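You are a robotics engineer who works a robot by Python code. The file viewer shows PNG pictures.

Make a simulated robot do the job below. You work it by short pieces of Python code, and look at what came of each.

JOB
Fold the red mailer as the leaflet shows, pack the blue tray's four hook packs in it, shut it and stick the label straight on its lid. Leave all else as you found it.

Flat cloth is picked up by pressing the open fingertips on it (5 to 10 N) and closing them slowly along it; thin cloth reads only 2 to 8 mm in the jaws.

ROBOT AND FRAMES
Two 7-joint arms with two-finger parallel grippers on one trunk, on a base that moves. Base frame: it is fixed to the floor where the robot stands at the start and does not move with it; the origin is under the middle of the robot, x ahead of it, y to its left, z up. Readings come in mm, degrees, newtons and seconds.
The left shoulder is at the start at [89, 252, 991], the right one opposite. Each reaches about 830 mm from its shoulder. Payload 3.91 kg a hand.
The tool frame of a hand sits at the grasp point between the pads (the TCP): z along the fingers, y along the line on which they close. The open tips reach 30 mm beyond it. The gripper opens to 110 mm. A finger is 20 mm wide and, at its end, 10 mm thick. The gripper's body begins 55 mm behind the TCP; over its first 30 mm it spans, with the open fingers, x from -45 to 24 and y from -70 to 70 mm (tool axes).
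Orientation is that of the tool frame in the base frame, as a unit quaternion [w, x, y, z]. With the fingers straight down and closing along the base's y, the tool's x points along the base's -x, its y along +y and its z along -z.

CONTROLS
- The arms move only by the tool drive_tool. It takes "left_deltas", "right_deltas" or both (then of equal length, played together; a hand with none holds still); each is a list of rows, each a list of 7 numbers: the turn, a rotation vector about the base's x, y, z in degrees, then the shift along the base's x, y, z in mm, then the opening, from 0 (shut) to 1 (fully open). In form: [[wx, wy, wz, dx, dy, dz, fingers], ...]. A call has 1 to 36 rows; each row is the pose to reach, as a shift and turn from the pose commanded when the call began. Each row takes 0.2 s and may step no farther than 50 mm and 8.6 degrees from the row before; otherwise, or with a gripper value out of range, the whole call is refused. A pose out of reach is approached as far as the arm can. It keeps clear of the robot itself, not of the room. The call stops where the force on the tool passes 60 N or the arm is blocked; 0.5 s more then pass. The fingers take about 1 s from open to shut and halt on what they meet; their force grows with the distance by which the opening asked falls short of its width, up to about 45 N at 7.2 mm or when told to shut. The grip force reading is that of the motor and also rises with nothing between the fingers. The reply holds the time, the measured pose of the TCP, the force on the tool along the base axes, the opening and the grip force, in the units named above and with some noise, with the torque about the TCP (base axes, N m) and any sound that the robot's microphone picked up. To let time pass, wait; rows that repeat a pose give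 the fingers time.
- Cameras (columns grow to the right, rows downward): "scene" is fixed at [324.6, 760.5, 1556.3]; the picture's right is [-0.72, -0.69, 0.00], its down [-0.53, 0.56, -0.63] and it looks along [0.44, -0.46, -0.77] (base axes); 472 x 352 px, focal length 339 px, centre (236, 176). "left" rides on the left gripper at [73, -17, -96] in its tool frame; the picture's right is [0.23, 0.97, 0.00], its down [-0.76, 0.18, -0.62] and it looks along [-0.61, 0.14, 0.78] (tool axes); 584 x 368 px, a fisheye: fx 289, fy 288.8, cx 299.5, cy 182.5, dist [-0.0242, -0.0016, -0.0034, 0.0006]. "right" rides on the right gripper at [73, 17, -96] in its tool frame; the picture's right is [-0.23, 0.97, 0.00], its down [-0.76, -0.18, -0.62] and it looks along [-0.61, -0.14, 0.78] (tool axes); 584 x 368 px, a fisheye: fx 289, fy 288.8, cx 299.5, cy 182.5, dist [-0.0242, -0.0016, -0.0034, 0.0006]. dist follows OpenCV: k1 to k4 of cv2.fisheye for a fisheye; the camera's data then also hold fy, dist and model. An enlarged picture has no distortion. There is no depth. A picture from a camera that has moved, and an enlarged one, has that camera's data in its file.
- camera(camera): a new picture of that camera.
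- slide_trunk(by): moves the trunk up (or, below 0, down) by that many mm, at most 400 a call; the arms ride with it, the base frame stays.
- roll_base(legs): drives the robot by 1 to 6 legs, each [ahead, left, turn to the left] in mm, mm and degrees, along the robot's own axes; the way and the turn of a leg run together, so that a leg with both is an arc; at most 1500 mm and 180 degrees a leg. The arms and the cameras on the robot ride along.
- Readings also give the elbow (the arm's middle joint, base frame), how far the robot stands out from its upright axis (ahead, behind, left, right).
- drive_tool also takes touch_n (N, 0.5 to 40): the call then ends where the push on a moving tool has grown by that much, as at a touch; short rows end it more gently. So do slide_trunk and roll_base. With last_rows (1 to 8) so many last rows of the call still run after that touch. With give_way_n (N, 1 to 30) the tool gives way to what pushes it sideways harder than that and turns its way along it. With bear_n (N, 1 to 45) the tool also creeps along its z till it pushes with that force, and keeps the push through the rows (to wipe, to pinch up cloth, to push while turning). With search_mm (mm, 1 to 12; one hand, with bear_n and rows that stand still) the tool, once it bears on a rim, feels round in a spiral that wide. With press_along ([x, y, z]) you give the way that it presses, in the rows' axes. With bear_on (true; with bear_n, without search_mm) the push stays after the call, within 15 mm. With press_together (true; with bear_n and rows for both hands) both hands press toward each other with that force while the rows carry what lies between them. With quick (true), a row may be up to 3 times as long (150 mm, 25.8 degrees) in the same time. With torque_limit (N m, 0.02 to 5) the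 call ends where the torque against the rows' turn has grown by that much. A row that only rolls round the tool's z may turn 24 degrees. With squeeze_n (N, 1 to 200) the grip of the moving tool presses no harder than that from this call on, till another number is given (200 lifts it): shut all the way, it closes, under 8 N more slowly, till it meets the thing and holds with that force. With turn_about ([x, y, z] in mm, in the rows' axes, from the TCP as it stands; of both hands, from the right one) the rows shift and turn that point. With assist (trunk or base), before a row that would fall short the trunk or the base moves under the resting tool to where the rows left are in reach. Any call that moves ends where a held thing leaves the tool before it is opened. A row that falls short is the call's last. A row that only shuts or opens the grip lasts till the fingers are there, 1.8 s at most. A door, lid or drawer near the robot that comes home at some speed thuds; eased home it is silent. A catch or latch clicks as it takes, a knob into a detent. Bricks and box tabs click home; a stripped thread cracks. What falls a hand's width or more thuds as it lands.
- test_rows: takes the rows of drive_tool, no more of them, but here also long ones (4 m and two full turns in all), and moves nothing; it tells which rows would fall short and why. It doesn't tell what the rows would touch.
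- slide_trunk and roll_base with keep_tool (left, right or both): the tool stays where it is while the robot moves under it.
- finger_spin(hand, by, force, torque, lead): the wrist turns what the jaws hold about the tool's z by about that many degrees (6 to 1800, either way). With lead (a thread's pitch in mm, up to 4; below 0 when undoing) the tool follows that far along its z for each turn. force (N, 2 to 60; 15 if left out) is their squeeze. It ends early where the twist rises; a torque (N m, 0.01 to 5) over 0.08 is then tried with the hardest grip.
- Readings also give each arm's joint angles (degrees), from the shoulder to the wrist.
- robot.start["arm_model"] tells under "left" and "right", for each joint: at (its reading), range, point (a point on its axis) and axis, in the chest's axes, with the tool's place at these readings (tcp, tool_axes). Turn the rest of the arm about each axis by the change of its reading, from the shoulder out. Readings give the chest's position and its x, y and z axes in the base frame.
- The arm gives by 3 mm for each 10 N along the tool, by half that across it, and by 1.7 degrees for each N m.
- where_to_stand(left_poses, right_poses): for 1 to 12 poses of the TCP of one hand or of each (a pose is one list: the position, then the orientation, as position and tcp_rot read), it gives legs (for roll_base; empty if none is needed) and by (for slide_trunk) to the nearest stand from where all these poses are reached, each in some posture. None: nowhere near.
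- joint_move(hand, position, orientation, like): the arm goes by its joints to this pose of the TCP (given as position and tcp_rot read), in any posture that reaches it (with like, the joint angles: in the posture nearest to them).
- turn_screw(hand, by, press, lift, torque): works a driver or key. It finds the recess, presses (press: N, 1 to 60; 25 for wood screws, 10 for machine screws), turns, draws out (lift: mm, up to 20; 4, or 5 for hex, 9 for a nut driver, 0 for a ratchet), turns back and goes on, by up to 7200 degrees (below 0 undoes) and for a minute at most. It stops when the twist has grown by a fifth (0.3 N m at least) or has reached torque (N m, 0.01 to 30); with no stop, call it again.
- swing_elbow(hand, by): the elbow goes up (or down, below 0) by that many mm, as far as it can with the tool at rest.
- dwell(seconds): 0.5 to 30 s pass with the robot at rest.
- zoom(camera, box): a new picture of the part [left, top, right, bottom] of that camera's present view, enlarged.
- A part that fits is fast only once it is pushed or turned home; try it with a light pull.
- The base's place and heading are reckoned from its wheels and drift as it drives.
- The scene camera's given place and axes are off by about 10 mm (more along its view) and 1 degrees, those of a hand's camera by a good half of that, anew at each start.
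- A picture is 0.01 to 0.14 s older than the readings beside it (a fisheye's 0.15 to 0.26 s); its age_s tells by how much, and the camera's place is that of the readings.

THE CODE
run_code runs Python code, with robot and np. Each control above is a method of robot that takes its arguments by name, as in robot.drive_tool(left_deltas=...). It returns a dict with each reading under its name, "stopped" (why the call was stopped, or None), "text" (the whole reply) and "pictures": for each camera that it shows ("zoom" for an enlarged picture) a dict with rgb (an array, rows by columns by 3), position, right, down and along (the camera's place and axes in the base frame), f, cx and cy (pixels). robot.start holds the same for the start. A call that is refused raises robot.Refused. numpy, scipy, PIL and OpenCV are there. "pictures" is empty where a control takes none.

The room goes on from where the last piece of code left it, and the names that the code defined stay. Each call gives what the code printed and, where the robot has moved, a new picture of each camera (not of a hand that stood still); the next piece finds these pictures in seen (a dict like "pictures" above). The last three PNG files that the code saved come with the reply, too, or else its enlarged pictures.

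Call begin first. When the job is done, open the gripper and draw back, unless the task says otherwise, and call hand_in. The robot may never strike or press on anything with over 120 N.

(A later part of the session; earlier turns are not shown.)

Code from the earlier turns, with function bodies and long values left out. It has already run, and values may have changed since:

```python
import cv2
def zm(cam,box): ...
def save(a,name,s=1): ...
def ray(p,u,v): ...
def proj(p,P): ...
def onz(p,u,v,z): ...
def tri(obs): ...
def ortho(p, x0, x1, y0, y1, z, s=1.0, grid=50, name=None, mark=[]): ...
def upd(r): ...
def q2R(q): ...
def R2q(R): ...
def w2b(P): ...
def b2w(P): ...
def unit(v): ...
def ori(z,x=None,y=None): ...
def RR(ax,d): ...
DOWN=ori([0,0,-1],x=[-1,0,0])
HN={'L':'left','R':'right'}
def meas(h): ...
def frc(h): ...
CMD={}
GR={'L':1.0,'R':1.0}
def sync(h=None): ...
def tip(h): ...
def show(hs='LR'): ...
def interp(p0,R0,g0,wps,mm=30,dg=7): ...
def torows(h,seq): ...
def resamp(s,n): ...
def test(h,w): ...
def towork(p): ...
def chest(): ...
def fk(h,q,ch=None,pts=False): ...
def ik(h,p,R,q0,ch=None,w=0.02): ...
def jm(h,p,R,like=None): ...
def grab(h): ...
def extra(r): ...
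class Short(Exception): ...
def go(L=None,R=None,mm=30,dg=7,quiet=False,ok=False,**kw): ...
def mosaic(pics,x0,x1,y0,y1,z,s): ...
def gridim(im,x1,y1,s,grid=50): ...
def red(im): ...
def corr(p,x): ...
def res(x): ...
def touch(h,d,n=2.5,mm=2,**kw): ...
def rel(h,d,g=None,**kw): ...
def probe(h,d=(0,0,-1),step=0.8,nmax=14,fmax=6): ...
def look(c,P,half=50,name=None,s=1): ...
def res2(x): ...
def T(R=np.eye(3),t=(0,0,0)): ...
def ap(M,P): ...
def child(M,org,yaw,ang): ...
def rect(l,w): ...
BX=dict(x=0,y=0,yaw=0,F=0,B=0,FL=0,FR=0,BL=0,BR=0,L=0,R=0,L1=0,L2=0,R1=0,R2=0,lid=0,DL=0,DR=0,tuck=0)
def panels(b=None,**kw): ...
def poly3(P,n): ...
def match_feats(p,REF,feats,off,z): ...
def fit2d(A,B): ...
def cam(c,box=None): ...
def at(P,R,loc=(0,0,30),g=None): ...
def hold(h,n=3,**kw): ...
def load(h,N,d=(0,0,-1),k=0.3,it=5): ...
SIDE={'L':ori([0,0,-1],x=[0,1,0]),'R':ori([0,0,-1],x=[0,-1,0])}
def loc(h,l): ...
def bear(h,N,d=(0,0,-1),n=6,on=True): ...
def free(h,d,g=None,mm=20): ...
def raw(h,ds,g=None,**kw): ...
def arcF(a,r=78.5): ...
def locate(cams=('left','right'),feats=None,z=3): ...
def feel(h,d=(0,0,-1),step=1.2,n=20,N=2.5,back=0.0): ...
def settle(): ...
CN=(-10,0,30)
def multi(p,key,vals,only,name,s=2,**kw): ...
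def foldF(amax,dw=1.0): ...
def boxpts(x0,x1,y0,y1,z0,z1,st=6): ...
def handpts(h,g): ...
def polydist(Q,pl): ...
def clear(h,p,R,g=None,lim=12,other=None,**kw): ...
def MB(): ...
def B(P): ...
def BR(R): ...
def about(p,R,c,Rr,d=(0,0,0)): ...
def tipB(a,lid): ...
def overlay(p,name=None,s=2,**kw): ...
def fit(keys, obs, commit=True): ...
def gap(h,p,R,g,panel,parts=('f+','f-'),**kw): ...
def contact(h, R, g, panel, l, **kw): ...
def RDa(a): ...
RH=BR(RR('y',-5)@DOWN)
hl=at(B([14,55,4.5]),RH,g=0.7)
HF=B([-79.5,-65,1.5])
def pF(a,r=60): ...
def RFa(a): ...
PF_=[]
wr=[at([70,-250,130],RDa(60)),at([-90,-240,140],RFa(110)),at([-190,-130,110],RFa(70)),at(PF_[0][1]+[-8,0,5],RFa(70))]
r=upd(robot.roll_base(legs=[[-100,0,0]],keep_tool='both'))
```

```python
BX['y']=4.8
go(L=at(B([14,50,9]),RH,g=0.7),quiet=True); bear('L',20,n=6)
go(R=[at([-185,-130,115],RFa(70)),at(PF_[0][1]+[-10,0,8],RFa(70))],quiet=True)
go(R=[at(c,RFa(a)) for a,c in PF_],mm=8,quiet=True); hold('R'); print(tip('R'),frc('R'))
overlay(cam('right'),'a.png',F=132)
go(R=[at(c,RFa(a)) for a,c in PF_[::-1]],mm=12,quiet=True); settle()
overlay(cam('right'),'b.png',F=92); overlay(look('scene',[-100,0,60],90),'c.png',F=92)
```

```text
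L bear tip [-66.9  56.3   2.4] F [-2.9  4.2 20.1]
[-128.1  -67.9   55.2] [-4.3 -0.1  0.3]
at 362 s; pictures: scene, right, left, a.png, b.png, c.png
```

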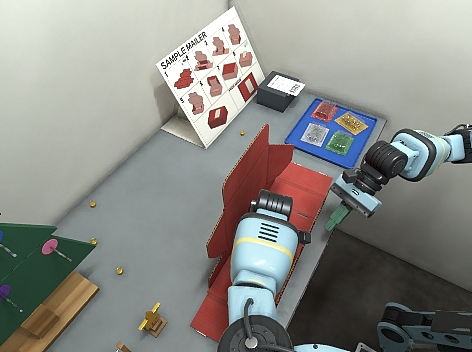

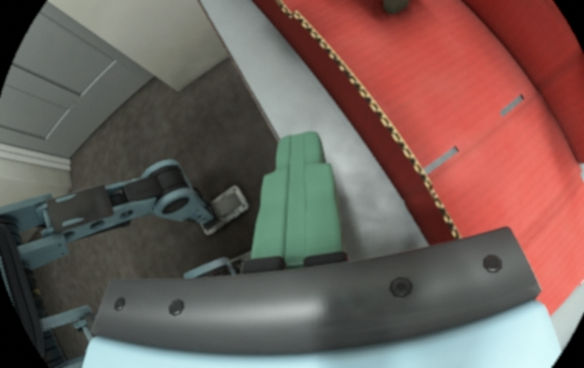

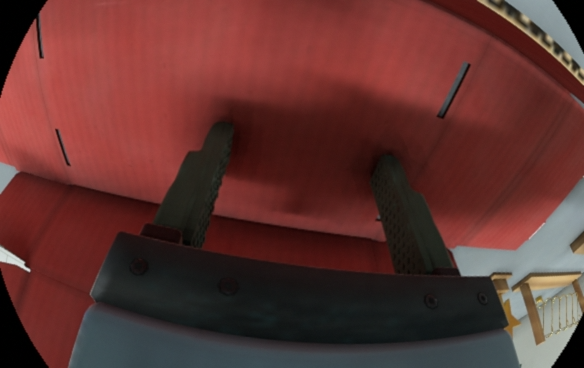

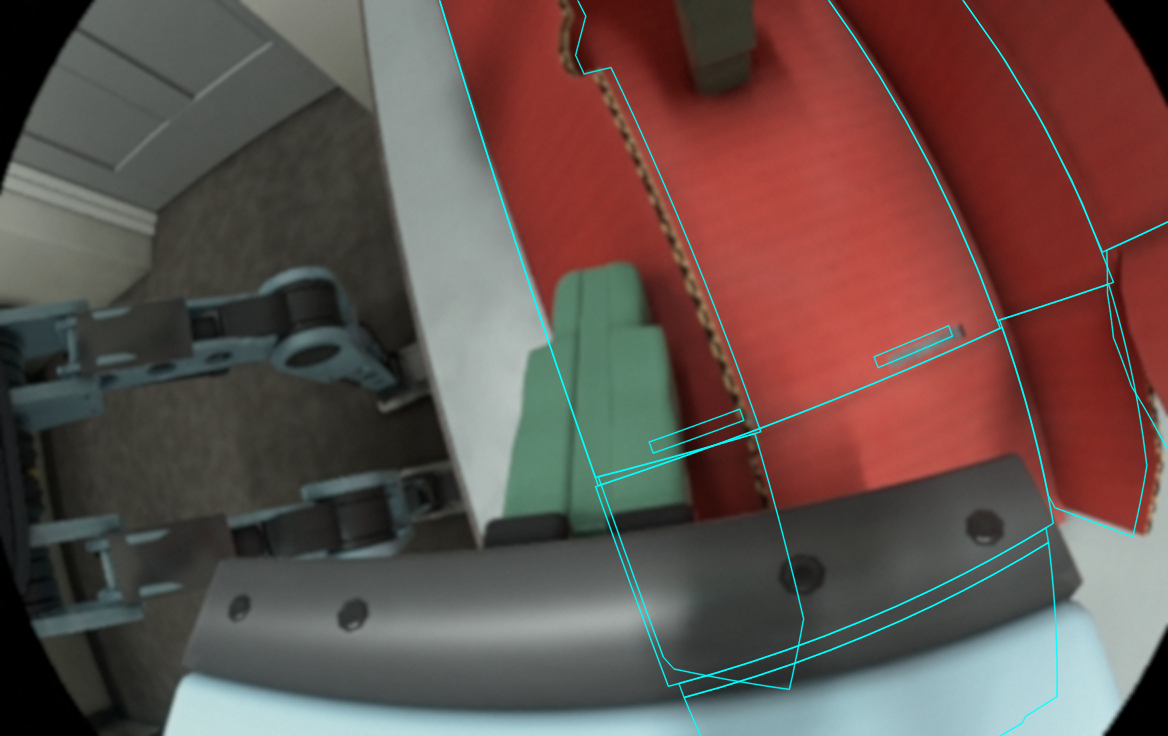

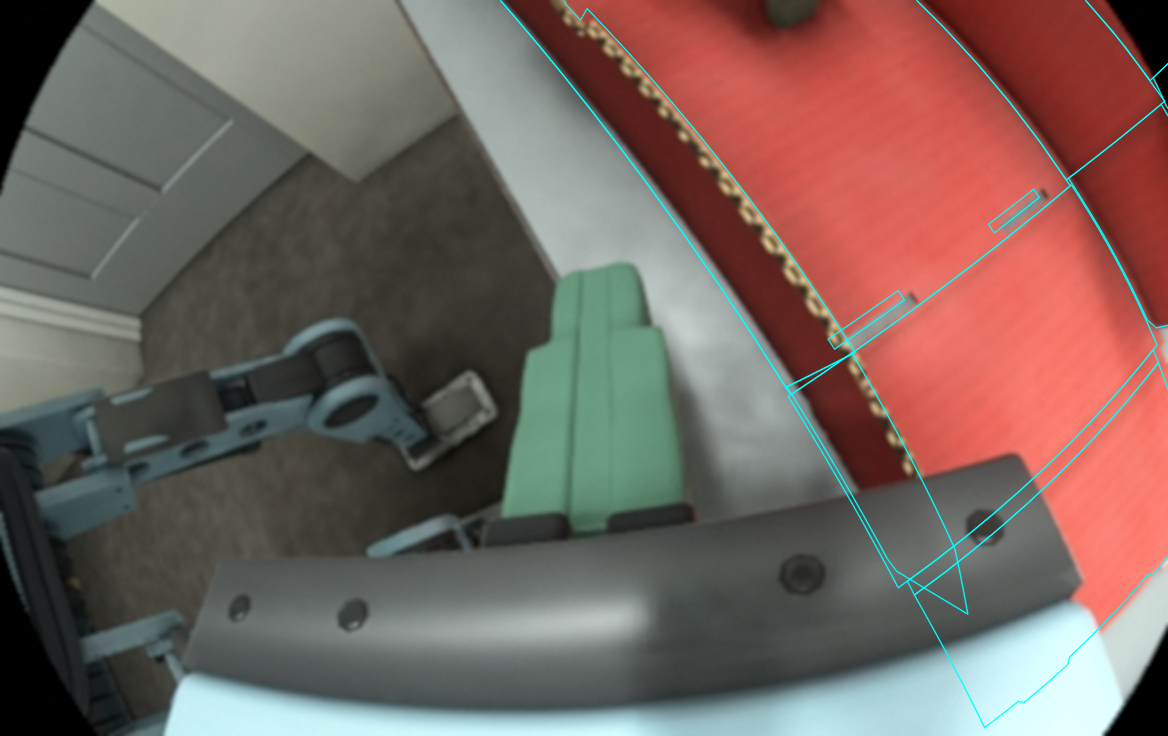

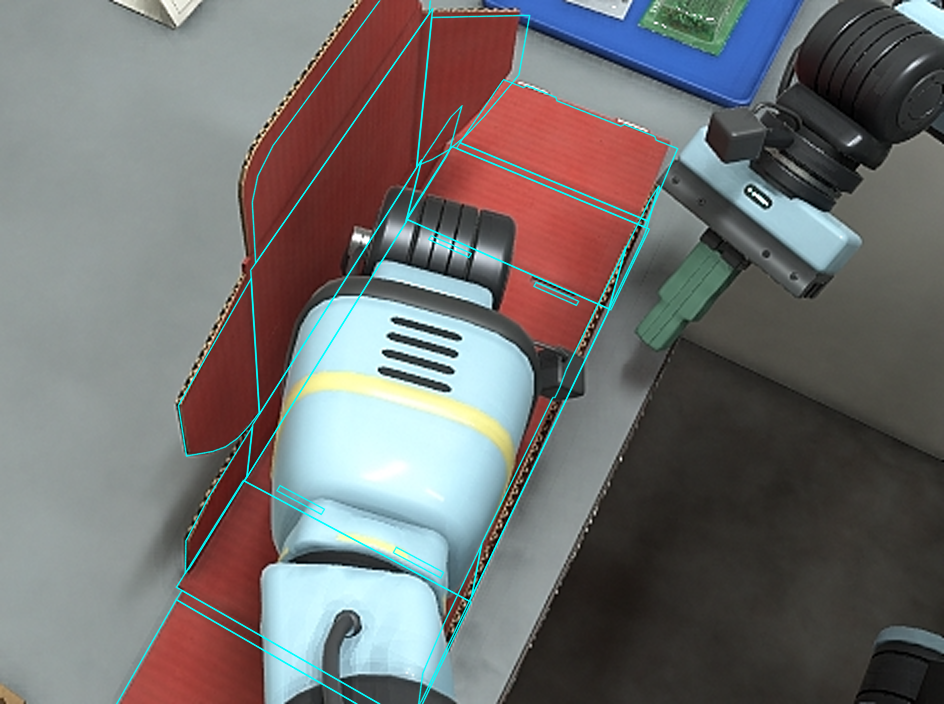

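```python
def slots(pics,verbose=True):
    A=[];Bq=[]
    for p in pics:
        if isinstance(p,str): p=cam(p)
        for sx,sy in((1,1),(-1,1),(1,-1),(-1,-1)):
            c=np.array([sx*41.75,sy*112.5]); xs=np.arange(-30,30,.4); ys=np.arange(-14,14,.4)
            X,Y=np.meshgrid(xs+c[0],ys+c[1],indexing='ij'); W=B(np.stack([X,Y,np.full_like(X,3)],-1))
            uv=proj(p,W).astype(np.float32); H,Wd=p['rgb'].shape[:2]
            if uv.min()<0 or uv[...,0].max()>Wd or uv[...,1].max()>H: continue
            im=cv2.remap(np.ascontiguousarray(p['rgb']),uv[...,0],uv[...,1],cv2.INTER_LINEAR).astype(float)
            rd=im[...,0]-im[...,1]; bg=np.median(rd)
            if bg<25: continue
            n,lab,st,ce=cv2.connectedComponentsWithStats((rd<0.55*bg).astype(np.uint8))
            for i in range(1,n):
                w,h=st[i,2]*.4,st[i,3]*.4
                if 27<h<38 and 1.5<w<9 and st[i,0]>0 and st[i,1]>0 and st[i,0]+st[i,2]<len(ys) and st[i,1]+st[i,3]<len(xs):
                    A.append(c); Bq.append(B([xs[0]+c[0]+ce[i,1]*.4,ys[0]+c[1]+ce[i,0]*.4,3])[:2])
                    if verbose: print(p['cam'],c,(Bq[-1]-B([*c,3])[:2]).round(1))
    A=np.array(A);Bq=np.array(Bq)
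    if len(A)>=2 and np.ptp(A,axis=0).max()>50:
        t,th,e=fit2d(A,Bq); BX.update(x=t[0],y=t[1],yaw=th); print('box',t,round(th,2),e)
    else: print('too few slots')
slots(['left','right']); BX.update(F=90)
hl=meas('L')+(0.7,)
def plan(h,panel,l,angs,Rf,g=0,other=None,lim=10,key=None,**kw):
    out=[]
    for a in angs:
        k={**kw,(key or panel):a}; R=Rf(a); c=contact(h,R,g,panel,l,**k); out.append((a,c,R))
        print(a,c,[s for s in clear(h,*at(c,R,g=g),other=other,lim=lim,**k) if not(s[0]=='f' and '/'+panel+' ' in s)])
    return out
def lerp(a,A,V): return np.array([np.interp(a,A,[v[i] for v in V]) for i in range(len(V[0]))])
RFR=lambda a: BR(ori(lerp(a,[0,60,115],[(0.3,0.45,-0.84),(0.15,0.55,-0.82),(0,0.6,-0.8)]),x=[0,0,1]))
pFR=plan('R','FR',(52,-25),[-8,15,35,55,75,90,100,110],RFR,other=hl)
test('R',[at(c,R) for a,c,R in pFR])
RBR=lambda a: BR(ori(lerp(a,[0,50,115],[(-0.45,0.7,-0.5),(-0.15,0.85,-0.42),(0.2,0.85,-0.42)]),x=[0,0,1]))
pBR=plan('R','BR',(52,25),[-8,15,35,55,75,90,100,110],RBR,other=hl,FR=90)
```

```text
left [-41.8 112.5] [-0.5 -3.8]
left [  41.8 -112.5] [2.  1.6]
right [  41.8 -112.5] [ 3.5 -2.3]
box [-78.2   3. ] 2.94 [1.3 2.7 1.5]
-8 [-170.5 -167.5   26. ] []
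15 [-149.6 -170.9   26. ] []
35 [-130.7 -166.5   26. ] []
55 [-114.3 -155.2   26. ] []
75 [-103. -138.   26.] []
90 [ -99.2 -125.1   26. ] []
100 [ -98.3 -116.8   26. ] ['body/DR 9']
110 [ -98.8 -108.4   26. ] ['body/DR 1']
every row is in reach
-8 [  26.8 -157.6   27.5] []
15 [   5.7 -162.2   25.7] []
35 [ -13.2 -158.7   24.2] []
55 [ -29.9 -148.4   22.9] []
75 [ -41.7 -132.6   22. ] []
90 [ -46.3 -118.3   21.7] []
100 [ -47.2 -108.9   21.6] []
110 [ -46.7 -100.9   21.7] ['cam/DR 8']
at 362 s; pictures: scene
```

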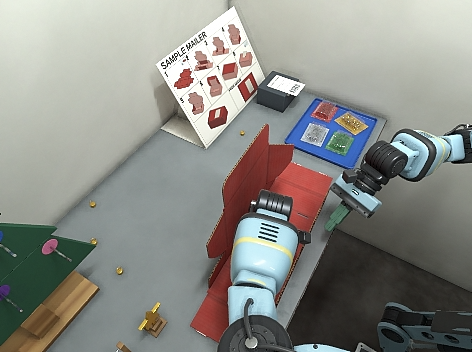

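```python
RFR=lambda a: BR(ori(lerp(a,[0,60,115],[(0.3,0.5,-0.8),(0.2,0.65,-0.72),(0.15,0.75,-0.62)]),x=[0,0,1]))
pFR=plan('R','FR',(52,-25),[-10,15,35,55,75,90,102],RFR,other=hl)
go(R=[at(pFR[0][1]+[-15,0,25],pFR[0][2]),at(pFR[0][1],pFR[0][2])],quiet=True)
for a,c,R in pFR[1:]:
    go(R=at(c,R),mm=8,quiet=True); print(a,frc('R'))
settle(); overlay(cam('right'),'a.png',FR=102)
go(R=[at(c,R) for a,c,R in pFR[:2:-1]],mm=10,quiet=True); settle()
overlay(cam('right'),'b.png',FR=90); overlay(look('scene',[-100,-100,60],60),'c.png',FR=90)
```

```text
-10 [-172.1 -166.8   26. ] []
15 [-149.3 -170.8   26. ] []
35 [-130.3 -166.2   26. ] []
55 [-113.7 -154.3   26. ] []
75 [-102.6 -136.3   26. ] []
90 [ -99.2 -124.8   26. ] []
102 [ -98.4 -114.8   26. ] []
15 [-1.6  0.1  0. ]
35 [-2.3 -0.1 -0.5]
55 [-0.8 -0.1 -1.1]
75 [-0.3 -1.1 -0.1]
90 [-1.3 -0.9  0.4]
102 [-0.1 -1.4  1.5]
at 373 s; pictures: scene, right, a.png, b.png, c.png
```

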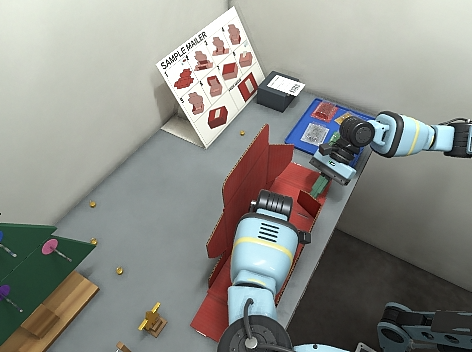

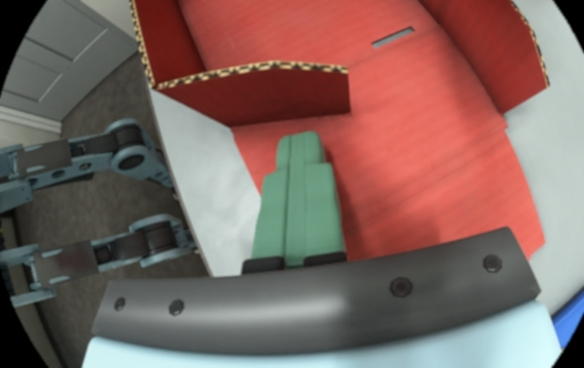

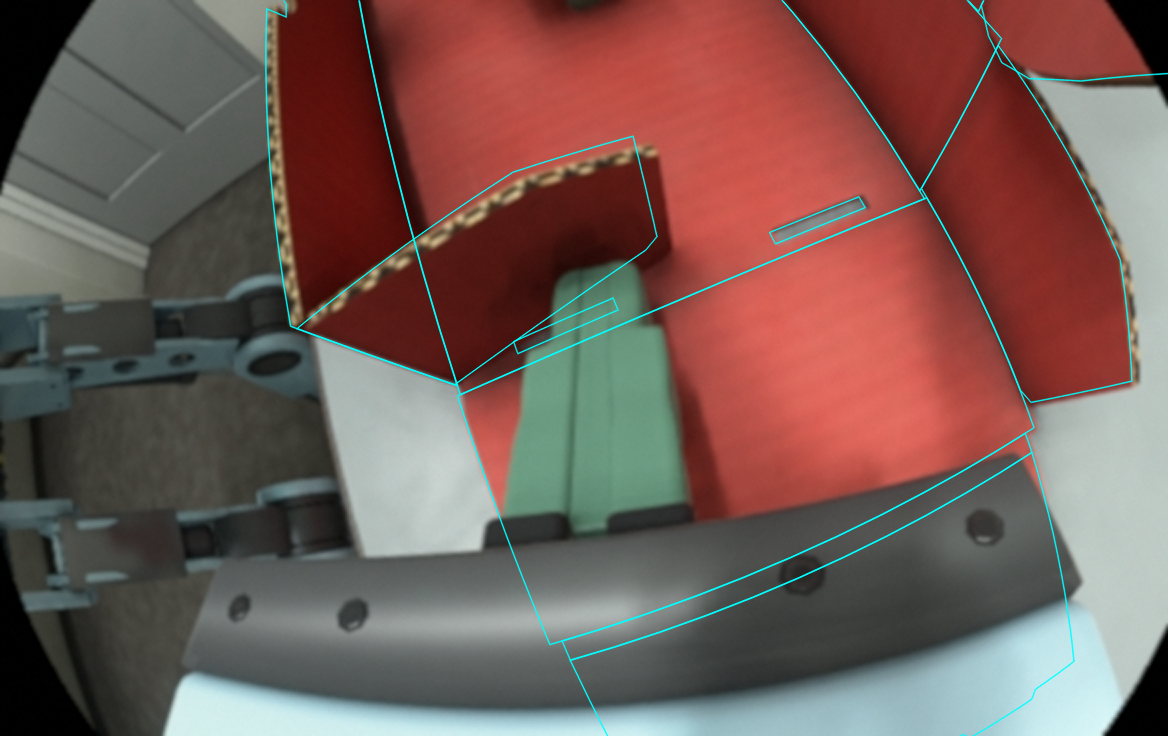

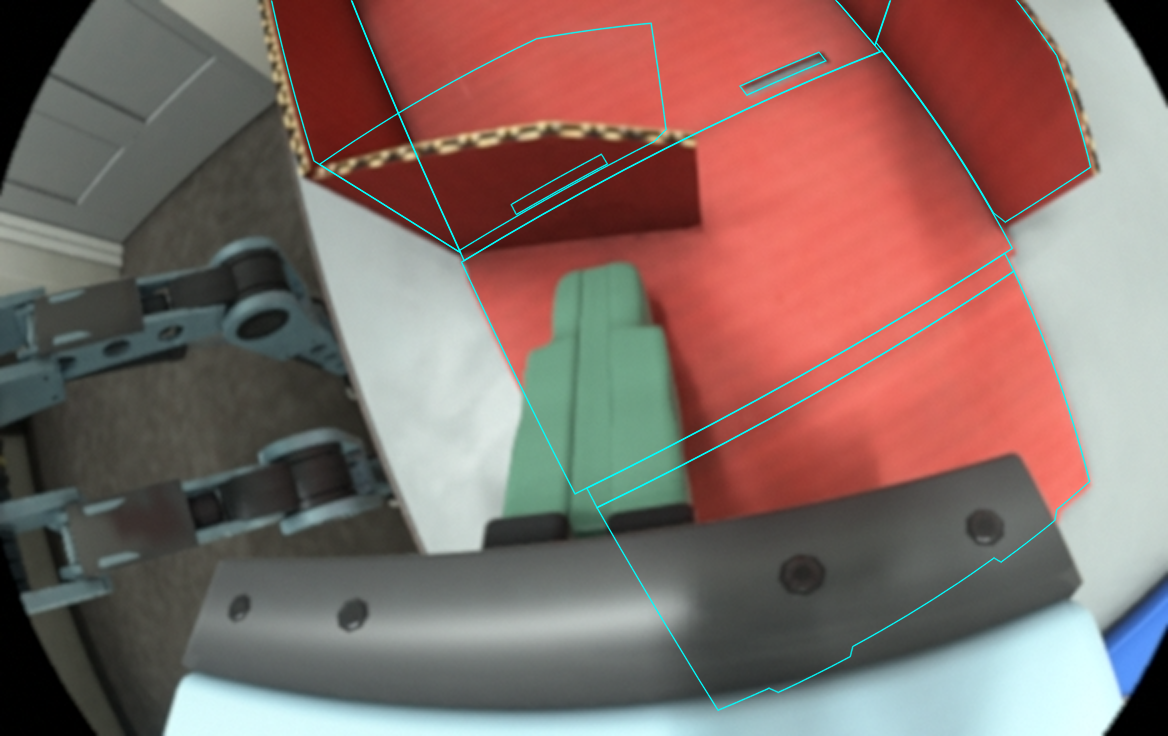

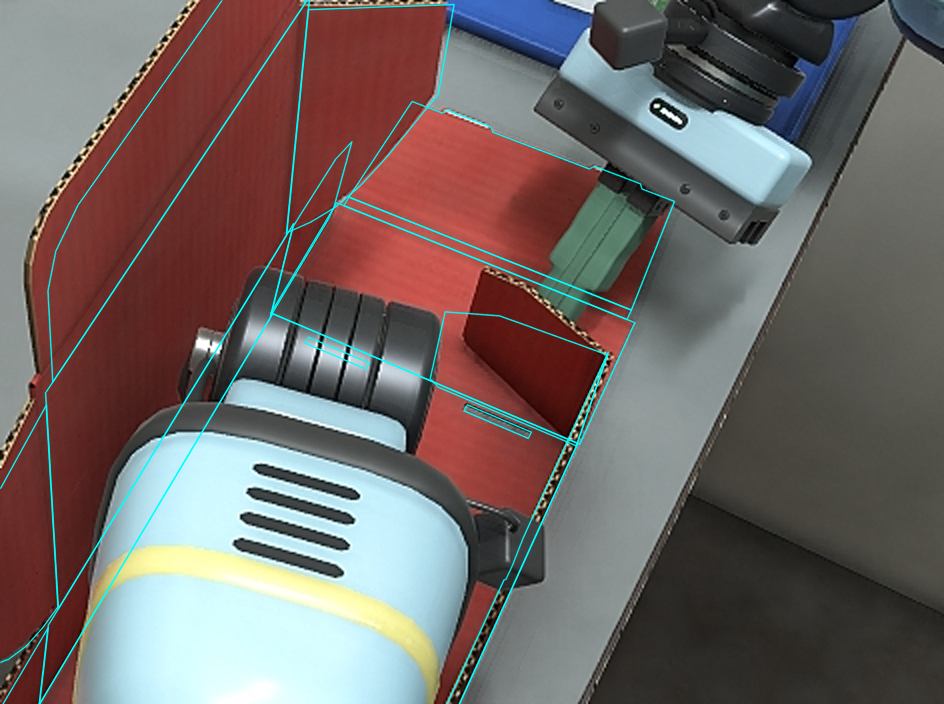

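```python
fit(['F','FR'],[('b',696,143,'FR',(74.5,-60.5)),('b',310,174,'F',(79,116)),('c',484,268,'FR',(74.5,-60.5))])
RFR=lambda a: BR(ori(lerp(a,[0,60,125],[(0.3,0.5,-0.8),(0.2,0.65,-0.72),(0.2,0.8,-0.52)]),x=[-0.15,0,1]))
pFR=plan('R','FR',(55,-25),[55,75,90,105,116,126],RFR,other=hl,F=90)
RBR=lambda a: BR(ori(lerp(a,[0,50,125],[(-0.45,0.7,-0.5),(-0.15,0.85,-0.42),(0.3,0.88,-0.36)]),x=[-0.2*a/125,0,1]))
pBR=plan('R','BR',(55,25),[-10,15,35,55,75,90,105,116,126],RBR,other=hl,FR=88,B=92,lid=-3)
```

```text
{'F': 88.8, 'FR': 65.0} res [-3. -1. -2. -9.  3.  0.]
55 [-111.5 -156.5   26. ] []
75 [ -99.9 -137.8   26. ] []
90 [ -96.2 -123.7   26. ] []
105 [ -95.8 -111.    26. ] []
116 [ -97.4 -101.3   26. ] []
126 [-100.6  -92.7   26. ] []
-10 [  30.6 -159.6   26.7] []
15 [   6.8 -165.1   25.9] []
35 [ -13.3 -161.4   25.2] []
55 [ -31.  -150.4   24.6] []
75 [ -43.6 -133.3   24.2] []
90 [ -48.3 -117.8   24.1] []
105 [ -48.9 -103.9   24.1] ['f-/FR 9']
116 [-47.3 -94.2  24.1] ['f-/FR 7']
126 [-44.3 -85.7  24.3] ['f-/FR 6', 'body/R 10']
at 373 s; pictures: none, as the robot has not moved
```

```python
go(R=[at(c,R) for a,c,R in pFR],mm=8,quiet=True); hold('R'); print(frc('R'))
go(R=[at(c,R) for a,c,R in pFR[::-1]],mm=10,quiet=True); settle()
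overlay(cam('right'),'a.png',FR=90)
pBR=plan('R','BR',(51,25),[-12,15,35,55,75,90,105,116,126],RBR,other=hl,FR=90,B=92,lid=-3)
c,R=pBR[0][1:]
w=[at([-100,-225,40],pFR[0][2]),at([-20,-235,40],R),at(c+[8,-65,10],R),at(c,R)]
for q in interp(*CMD['R'],0,w,15,7): 
    s=clear('R',*q,FR=90,B=92,lid=-3,lim=8)
    if s: print(q[0],s)
test('R',w+[at(c,R) for a,c,R in pBR])
```

```text
[-1.  -1.  -0.3]
-12 [  31.3 -154.9   26.8] []
15 [   7.6 -161.2   25.9] []
35 [ -11.2 -158.1   25.3] []
55 [ -27.9 -148.    24.7] []
75 [ -39.8 -132.1   24.3] []
90 [ -44.3 -117.6   24.2] []
105 [ -45.  -104.7   24.2] []
116 [-43.6 -95.7  24.3] []
126 [-40.9 -87.9  24.4] ['body/R 10', 'cam/DR 9']
right hand would fall short: row 2, 3, 4, 5, 6, 7 (row 2: the arm is stretched; short by 8.0 mm and 3.0 degrees; another posture of the arm reaches the last pose; with assist the robot looks for a place from which the rows are in reach)
at 380 s; pictures: scene, right, a.png
```

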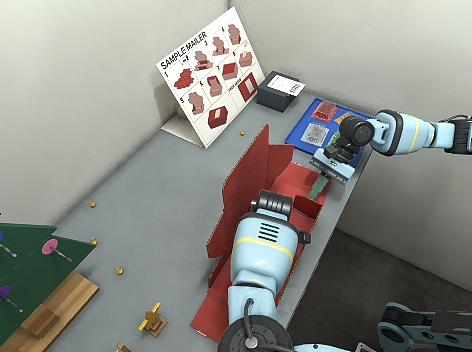

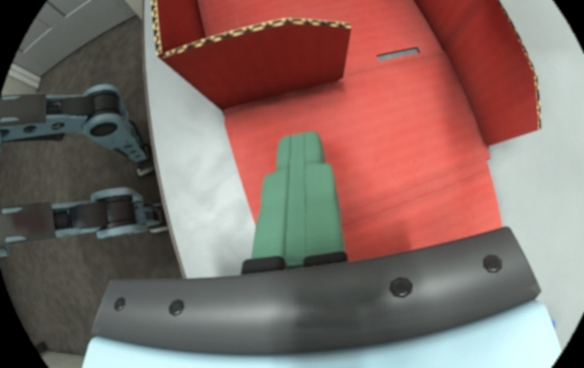

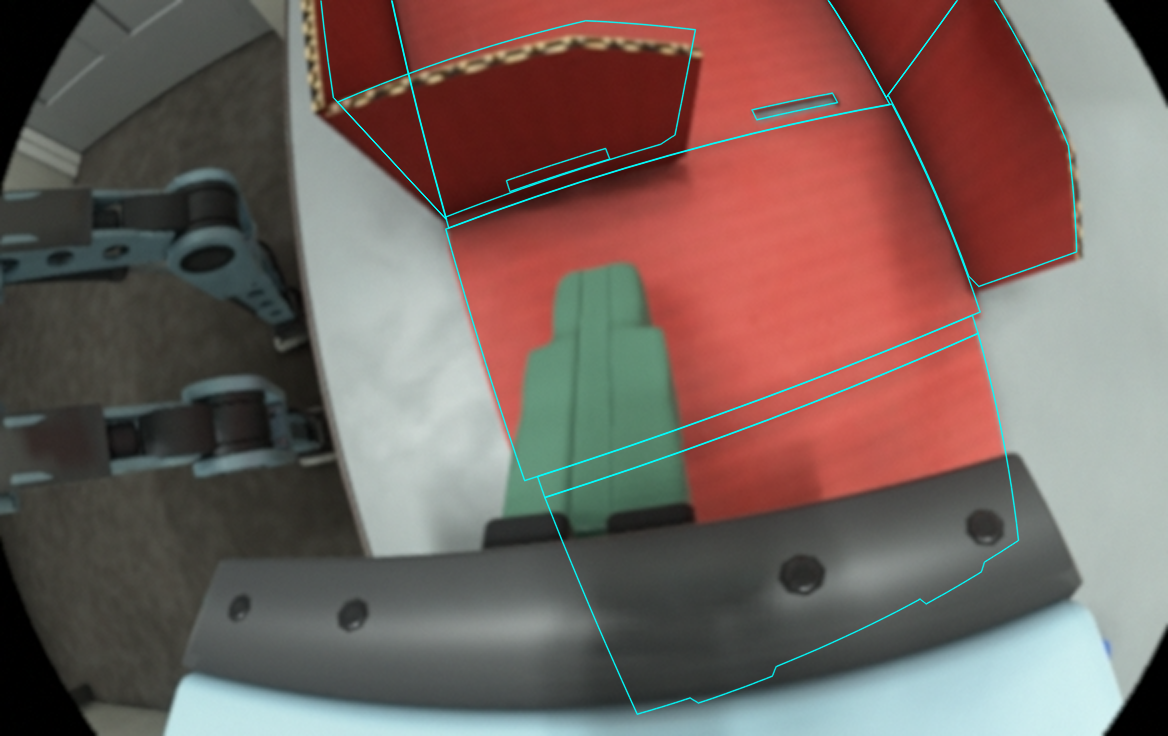

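```python
BX.update(FR=87,F=87,B=92,lid=-3)
RBR=lambda a: BR(ori(lerp(a,[0,50,125],[(-0.15,0.8,-0.55),(-0.05,0.85,-0.45),(0.3,0.88,-0.37)]),x=[-0.2*a/125,0,1]))
pBR=plan('R','BR',(51,25),[-12,15,35,55,75,90,105,116,127],RBR,other=hl)
c,R=pBR[0][1:]
w=[at([-100,-225,40],pFR[0][2]),at([-20,-235,40],R),at(c+[4,-65,10],R),at(c,R)]
def chk(h,w,lim=8,g=None,other=None,**kw):
    bad=0
    for q in interp(*CMD[h],GR[h],w,15,7): 
        s=clear(h,*q,lim=lim,other=other,**kw)
        if s: print('  ',q[0],s); bad+=1
    return bad
chk('R',w)
r=test('R',w+[at(c,R) for a,c,R in pBR])
if 'every row' in r['text']:
    go(R=w,quiet=True); go(R=[at(c,R) for a,c,R in pBR[1:]],mm=8,quiet=True); hold('R'); print(frc('R'))
    overlay(cam('right'),'a.png',BR=127)
    go(R=[at(c,R) for a,c,R in pBR[:2:-1]],mm=10,quiet=True); go(R=at([-70,-200,50],RBR(90))); settle()
    overlay(cam('right'),'b.png',BR=90)
```

```text
-12 [  36.1 -153.6   26.9] []
15 [   8.1 -161.3   26. ] []
35 [ -10.2 -158.6   25.3] []
55 [ -27.2 -148.8   24.7] []
75 [ -39.5 -132.9   24.3] []
90 [ -44.3 -118.3   24.2] []
105 [ -45.  -104.6   24.2] []
116 [-43.6 -95.8  24.3] []
127 [-40.7 -87.2  24.4] ['cam/DR 7']
right hand would fall short: row 3, 4 (row 3: the arm is stretched; short by 11.0 mm and 0.0 degrees; another posture of the arm reaches the last pose; with assist the robot looks for a place from which the rows are in reach)
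at 380 s; pictures: scene
```

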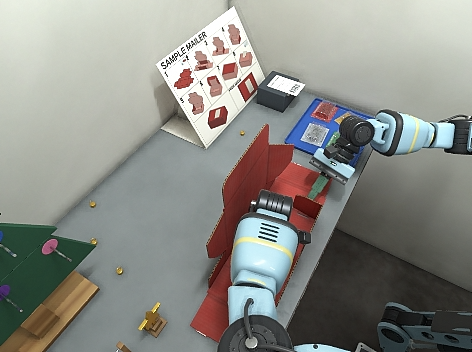

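```python
RBR=lambda a: BR(ori(lerp(a,[0,50,125],[(0.02,0.8,-0.58),(0.0,0.85,-0.47),(0.3,0.88,-0.37)]),x=[-0.2*a/125,0,1]))
pBR=plan('R','BR',(51,25),[-8,15,35,55,75,90,105,116,127],RBR,other=hl)
c,R=pBR[0][1:]
w=[at([-100,-225,40],pFR[0][2]),at([-20,-235,40],R),at(c+[0,-65,10],R),at(c,R)]
chk('R',w)
r=test('R',w+[at(c,R) for a,c,R in pBR])
if 'every row' in r['text']:
    go(R=w,quiet=True); go(R=[at(c,R) for a,c,R in pBR[1:]],mm=8,quiet=True); hold('R'); print(frc('R'))
    overlay(cam('right'),'a.png',BR=127)
    go(R=[at(c,R) for a,c,R in pBR[:2:-1]],mm=10,quiet=True); go(R=at([-70,-200,50],RBR(90))); settle()
    overlay(cam('right'),'b.png',BR=90)
```

```text
-8 [  36.1 -155.    26.9] []
15 [   8.1 -161.3   26. ] []
35 [  -9.9 -158.8   25.3] []
55 [ -26.9 -149.1   24.8] []
75 [ -39.4 -133.3   24.3] []
90 [ -44.3 -118.6   24.2] []
105 [ -45.  -104.5   24.2] []
116 [-43.6 -95.7  24.3] []
127 [-40.7 -87.2  24.4] ['cam/DR 7']
every row is in reach
[ 0.  -2.8  0.1]
R tcp [ -72.9 -228.    61.9] tip [ -69.3 -201.2   49. ] z [0.12, 0.89, -0.43] x [-0.1, 0.44, 0.89] F [-0.2 -0.1  0.4] w 0.0 gf 35.3 err [ 0.6 -1.1 -0.9] 
   J [43.0, 38.4, -18.1, 87.2, 103.3, -73.6, 93.3] elb [-400.6 -445.6  141. ]
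at 393 s; pictures: scene, right, a.png, b.png
```

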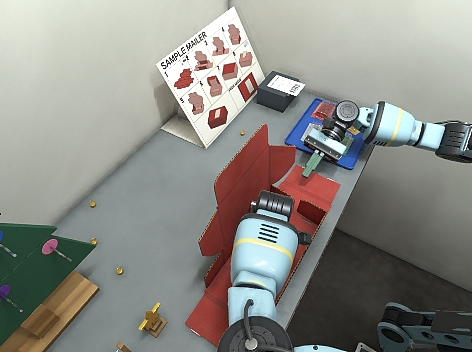

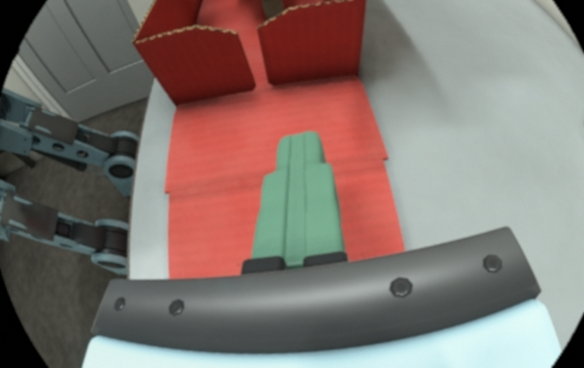

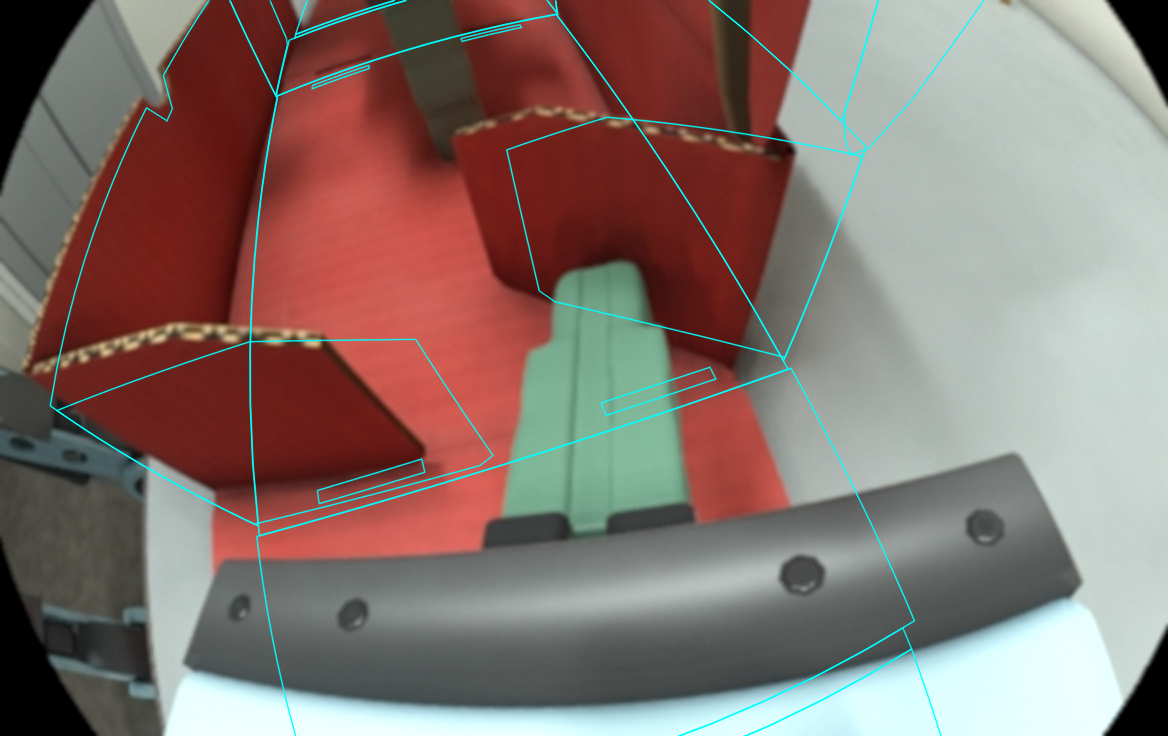

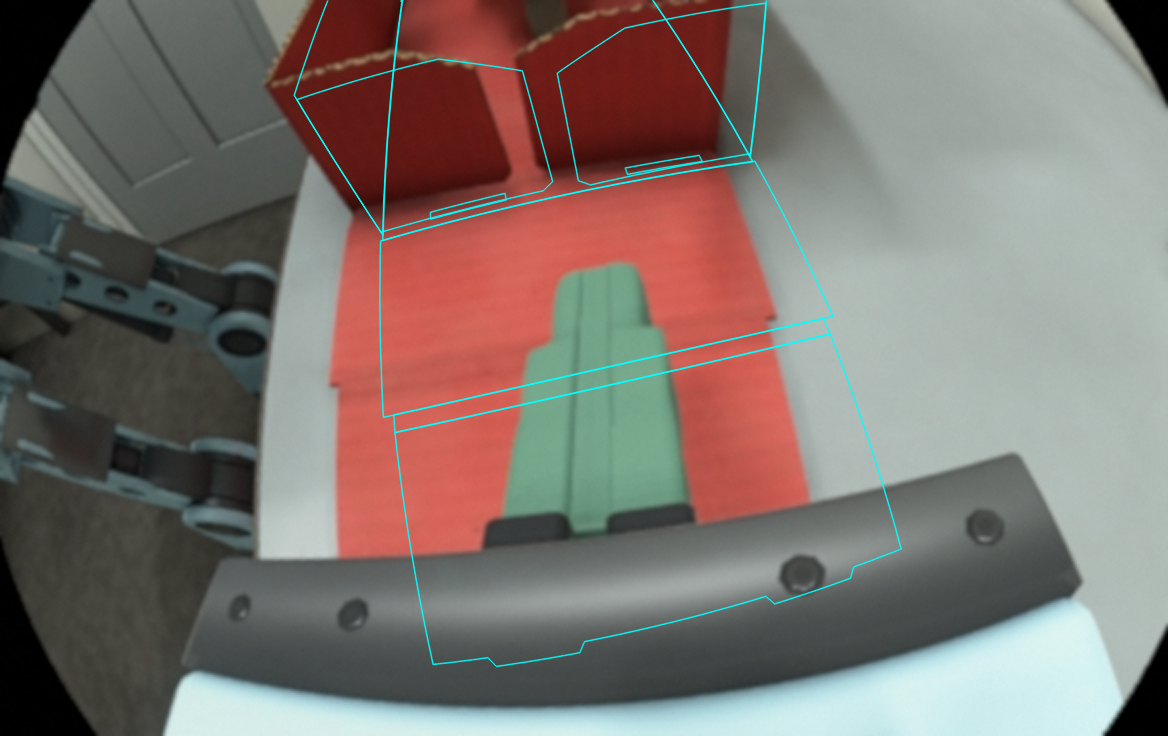

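```python
BX.update(BR=90)
fit(['x','y','yaw'],[('b',331,385,'R',(80,-80.5,1)),('b',775,318,'R',(80,80.5,1)),('b',352,210,'floor',(-79.5,-119,1))])
slots(['left'])
overlay(cam('left'),'a.png'); overlay(cam('right'),'b.png'); overlay(look('scene',[-60,0,100],110),'c.png')
```

```text
{'x': -81.8, 'y': 13.1, 'yaw': -2.3} res [-2. -4.  0. -0.  2.  6.]
left [-41.8 112.5] [-5.2 -5.7]
left [  41.8 -112.5] [-1.8 -2. ]
box [-85.3   9.2] -1.25 [1.2 1.2]
at 393 s; pictures: a.png, b.png, c.png
```

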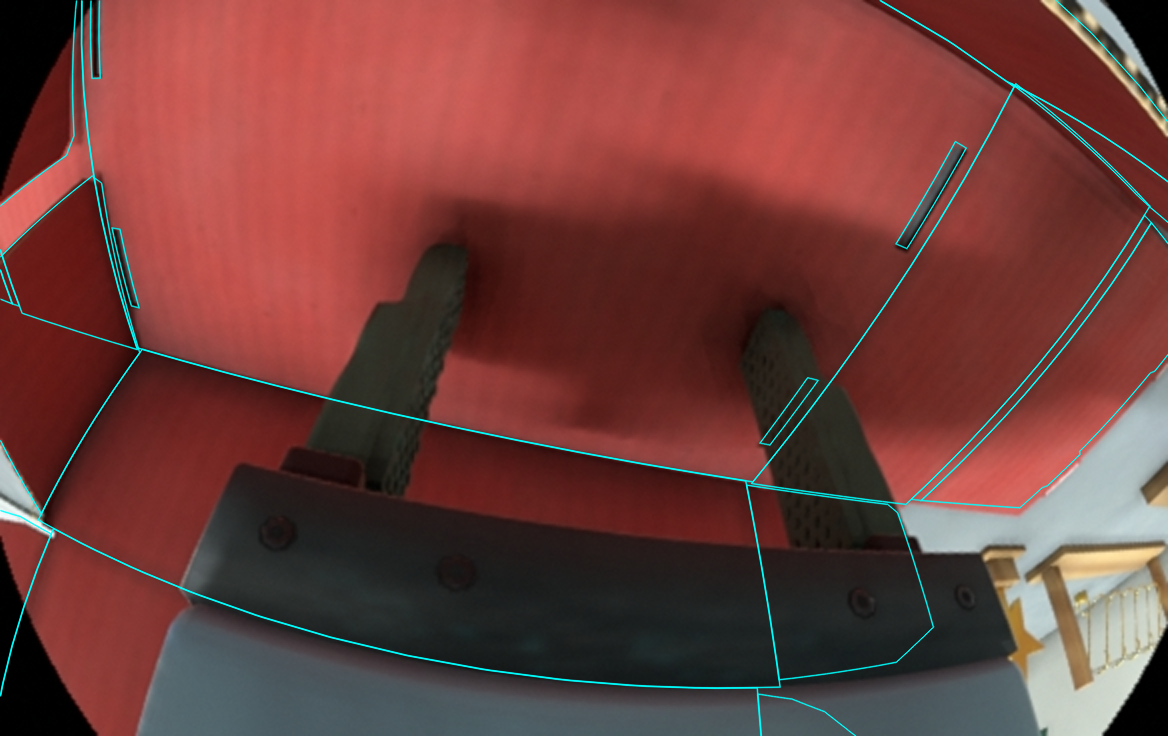

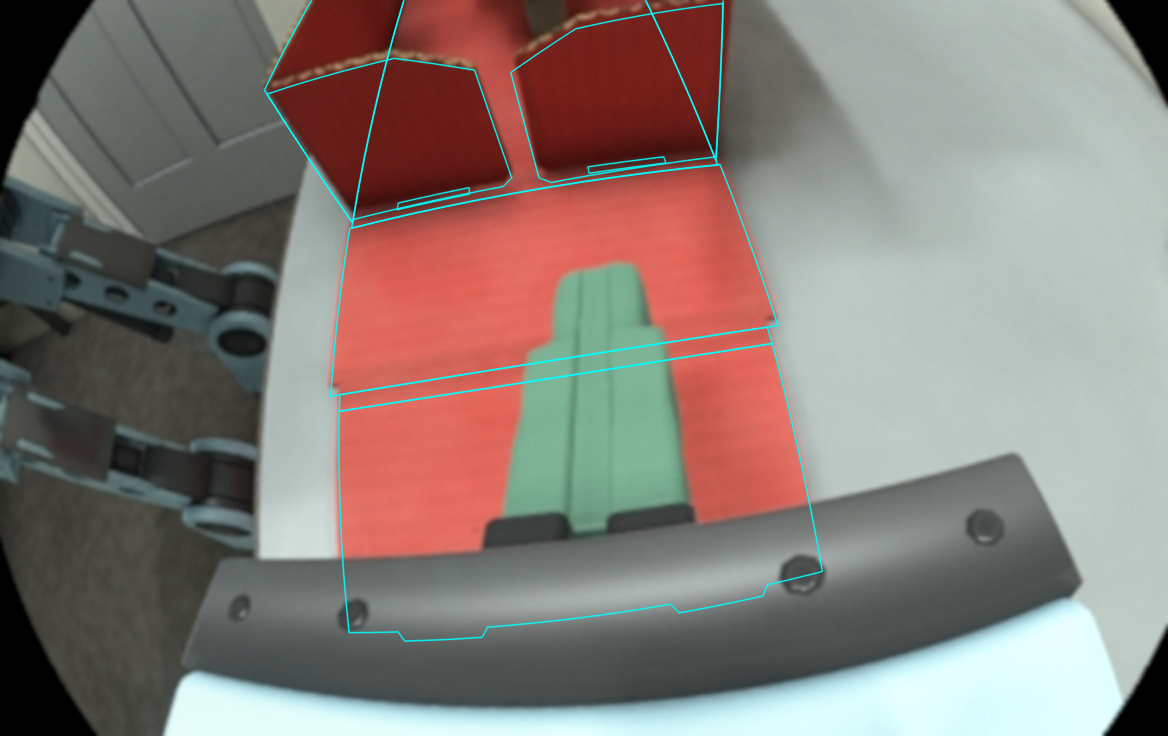

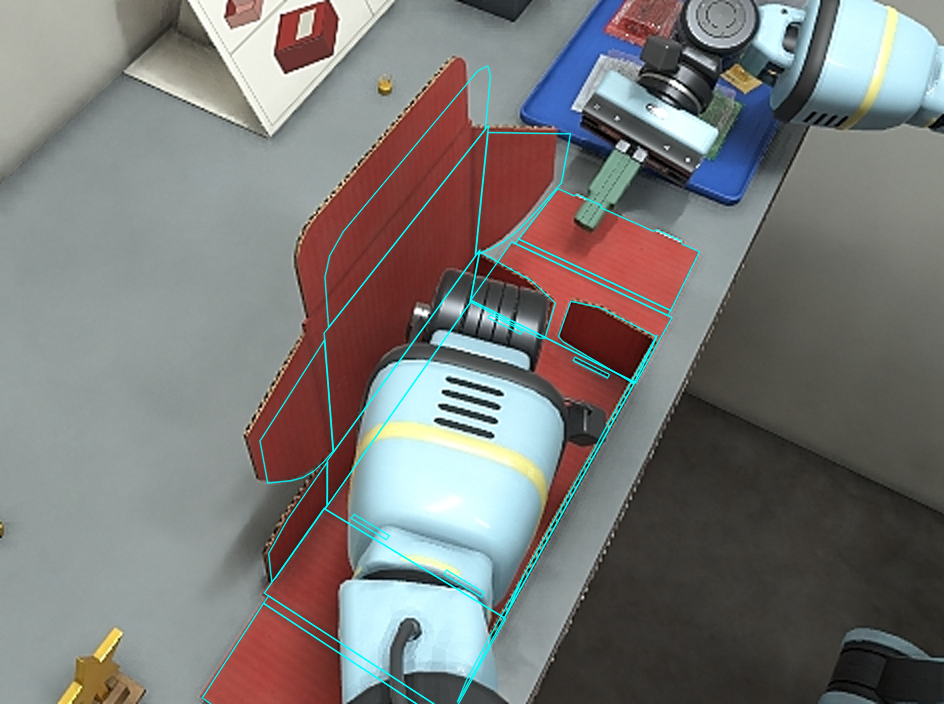

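```python
BX.update(B=89,lid=-5,BR=91,y=10)
free('L',[0,0,60]); go(L=[at([-100,70,130],RH),at([-130,200,140],DOWN,g=0.7)],quiet=True)
go(R=[at([-110,-230,130],RBR(90))],quiet=True)
r=upd(robot.swing_elbow(hand='right',by=150)); print(extra(r)); sync('R')
RG=BR(SIDE['R']); gp=B([-82,-45,62])
go(R=[(gp+[0,-30,100],RG,0.35),(gp+[0,0,70],RG,0.35)]); settle(); slots(['left','right'])
overlay(cam('left'),'a.png'); overlay(cam('right'),'b.png')
```

```text
[]
  >> ["right hand out of reach, approached as far as the arm can: row 11 (row 11: the arm would meet the robot's body; short by 6.0 mm and 6.0 degrees)"]
R tcp [-136.6 -181.   151.2] tip [-118.2 -166.5  132.6] z [0.62, 0.48, -0.62] x [0.73, -0.06, 0.68] F [ 0.8 -0.1 -0.4] w 16.7 gf 0.1 err [0. 0. 0.] 
   J [27.2, -10.4, 11.4, 138.5, 28.8, -101.4, 172.8] elb [-467.7 -193.1   62.6]
Traceback (most recent call last):
  File "code72", line 6, in <module>
    go(R=[(gp+[0,-30,100],RG,0.35),(gp+[0,0,70],RG,0.35)]); settle(); slots(['left','right'])
    ~~^^^^^^^^^^^^^^^^^^^^^^^^^^^^^^^^^^^^^^^^^^^^^^^^^^^^
  File "code14", line 25, in go
    show(''.join(seqs)); raise Short(str(r['stopped']))
                         ^^^^^^^^^^^^^^^^^^^^^^^^^^^^^^
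Short: None
at 407 s; pictures: scene, right, left
```

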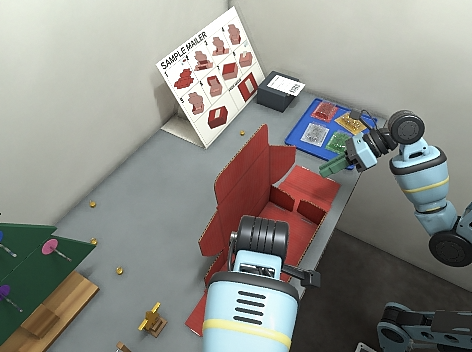

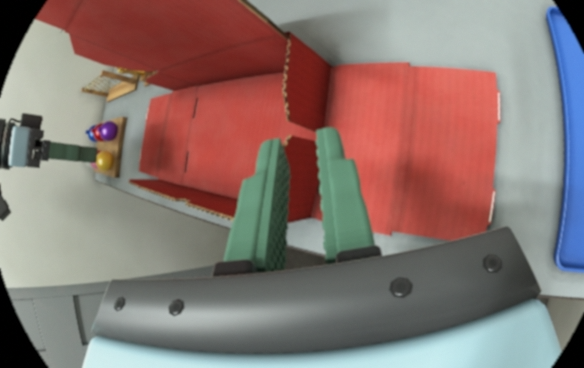

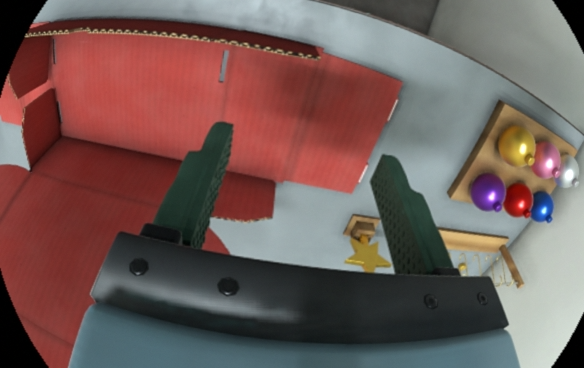

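```python
IN={'R':ori([0,0,-1],x=[0,1,0]),'L':ori([0,0,-1],x=[0,-1,0])}
def ok(h,w):
    if isinstance(w,tuple): w=[w]
    s=interp(*CMD[h],GR[h],w,1e4,60); r=robot.test_rows(**{HN[h]+'_deltas':torows(h,s[:36])})
    if 'every row' not in r['text']: print(h,r['text']); return False
    return True
def sgo(L=None,R=None,**kw):
    for h,w in(('L',L),('R',R)):
        if w is not None and not ok(h,w): raise Short('test')
    return go(L=L,R=R,**kw)
sgo(R=[at([-110,-230,130],RBR(90),g=0.35)])
r=upd(robot.swing_elbow(hand='right',by=150)); sync('R')
RG=BR(IN['R'])
sgo(R=[(gp+[0,-60,110],RG,0.35),(gp+[0,0,70],RG,0.35)]); settle(); slots(['left','right'])
overlay(cam('left'),'a.png'); overlay(cam('right'),'b.png')
```

```text
R tcp [-115.8 -258.2  141.7] tip [-110.4 -231.6  129. ] z [0.18, 0.89, -0.42] x [-0.07, 0.44, 0.89] F [ 0.2 -0.5  0.9] w 38.2 gf 0.1 err [-0.3 -1.7 -1.1] 
   J [35.2, 22.6, 13.7, 106.1, 87.9, -98.4, 110.1] elb [-428.5 -384.1   96.4]
R tcp [-167.2  -33.9  132.8] tip [-167.2  -34.1  102.8] z [0.0, -0.01, -1.0] x [0.02, 1.0, -0.01] F [-0.1  0.1 -0.1] w 38.2 gf 0.1 err [ 1.  -0.7  0.8] 
   J [151.0, -1.6, -140.5, 112.3, 120.1, -36.0, 172.6] elb [-224.2 -216.9  564.1]
left [-41.8 112.5] [-1.5 -0.6]
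left [  41.8 -112.5] [-1.2 -1.6]
right [  41.8 -112.5] [ 0.1 -0.8]
box [-86.3   9. ] -1.08 [0.6 0.9 0.8]
at 417 s; pictures: scene, right, a.png, b.png
```

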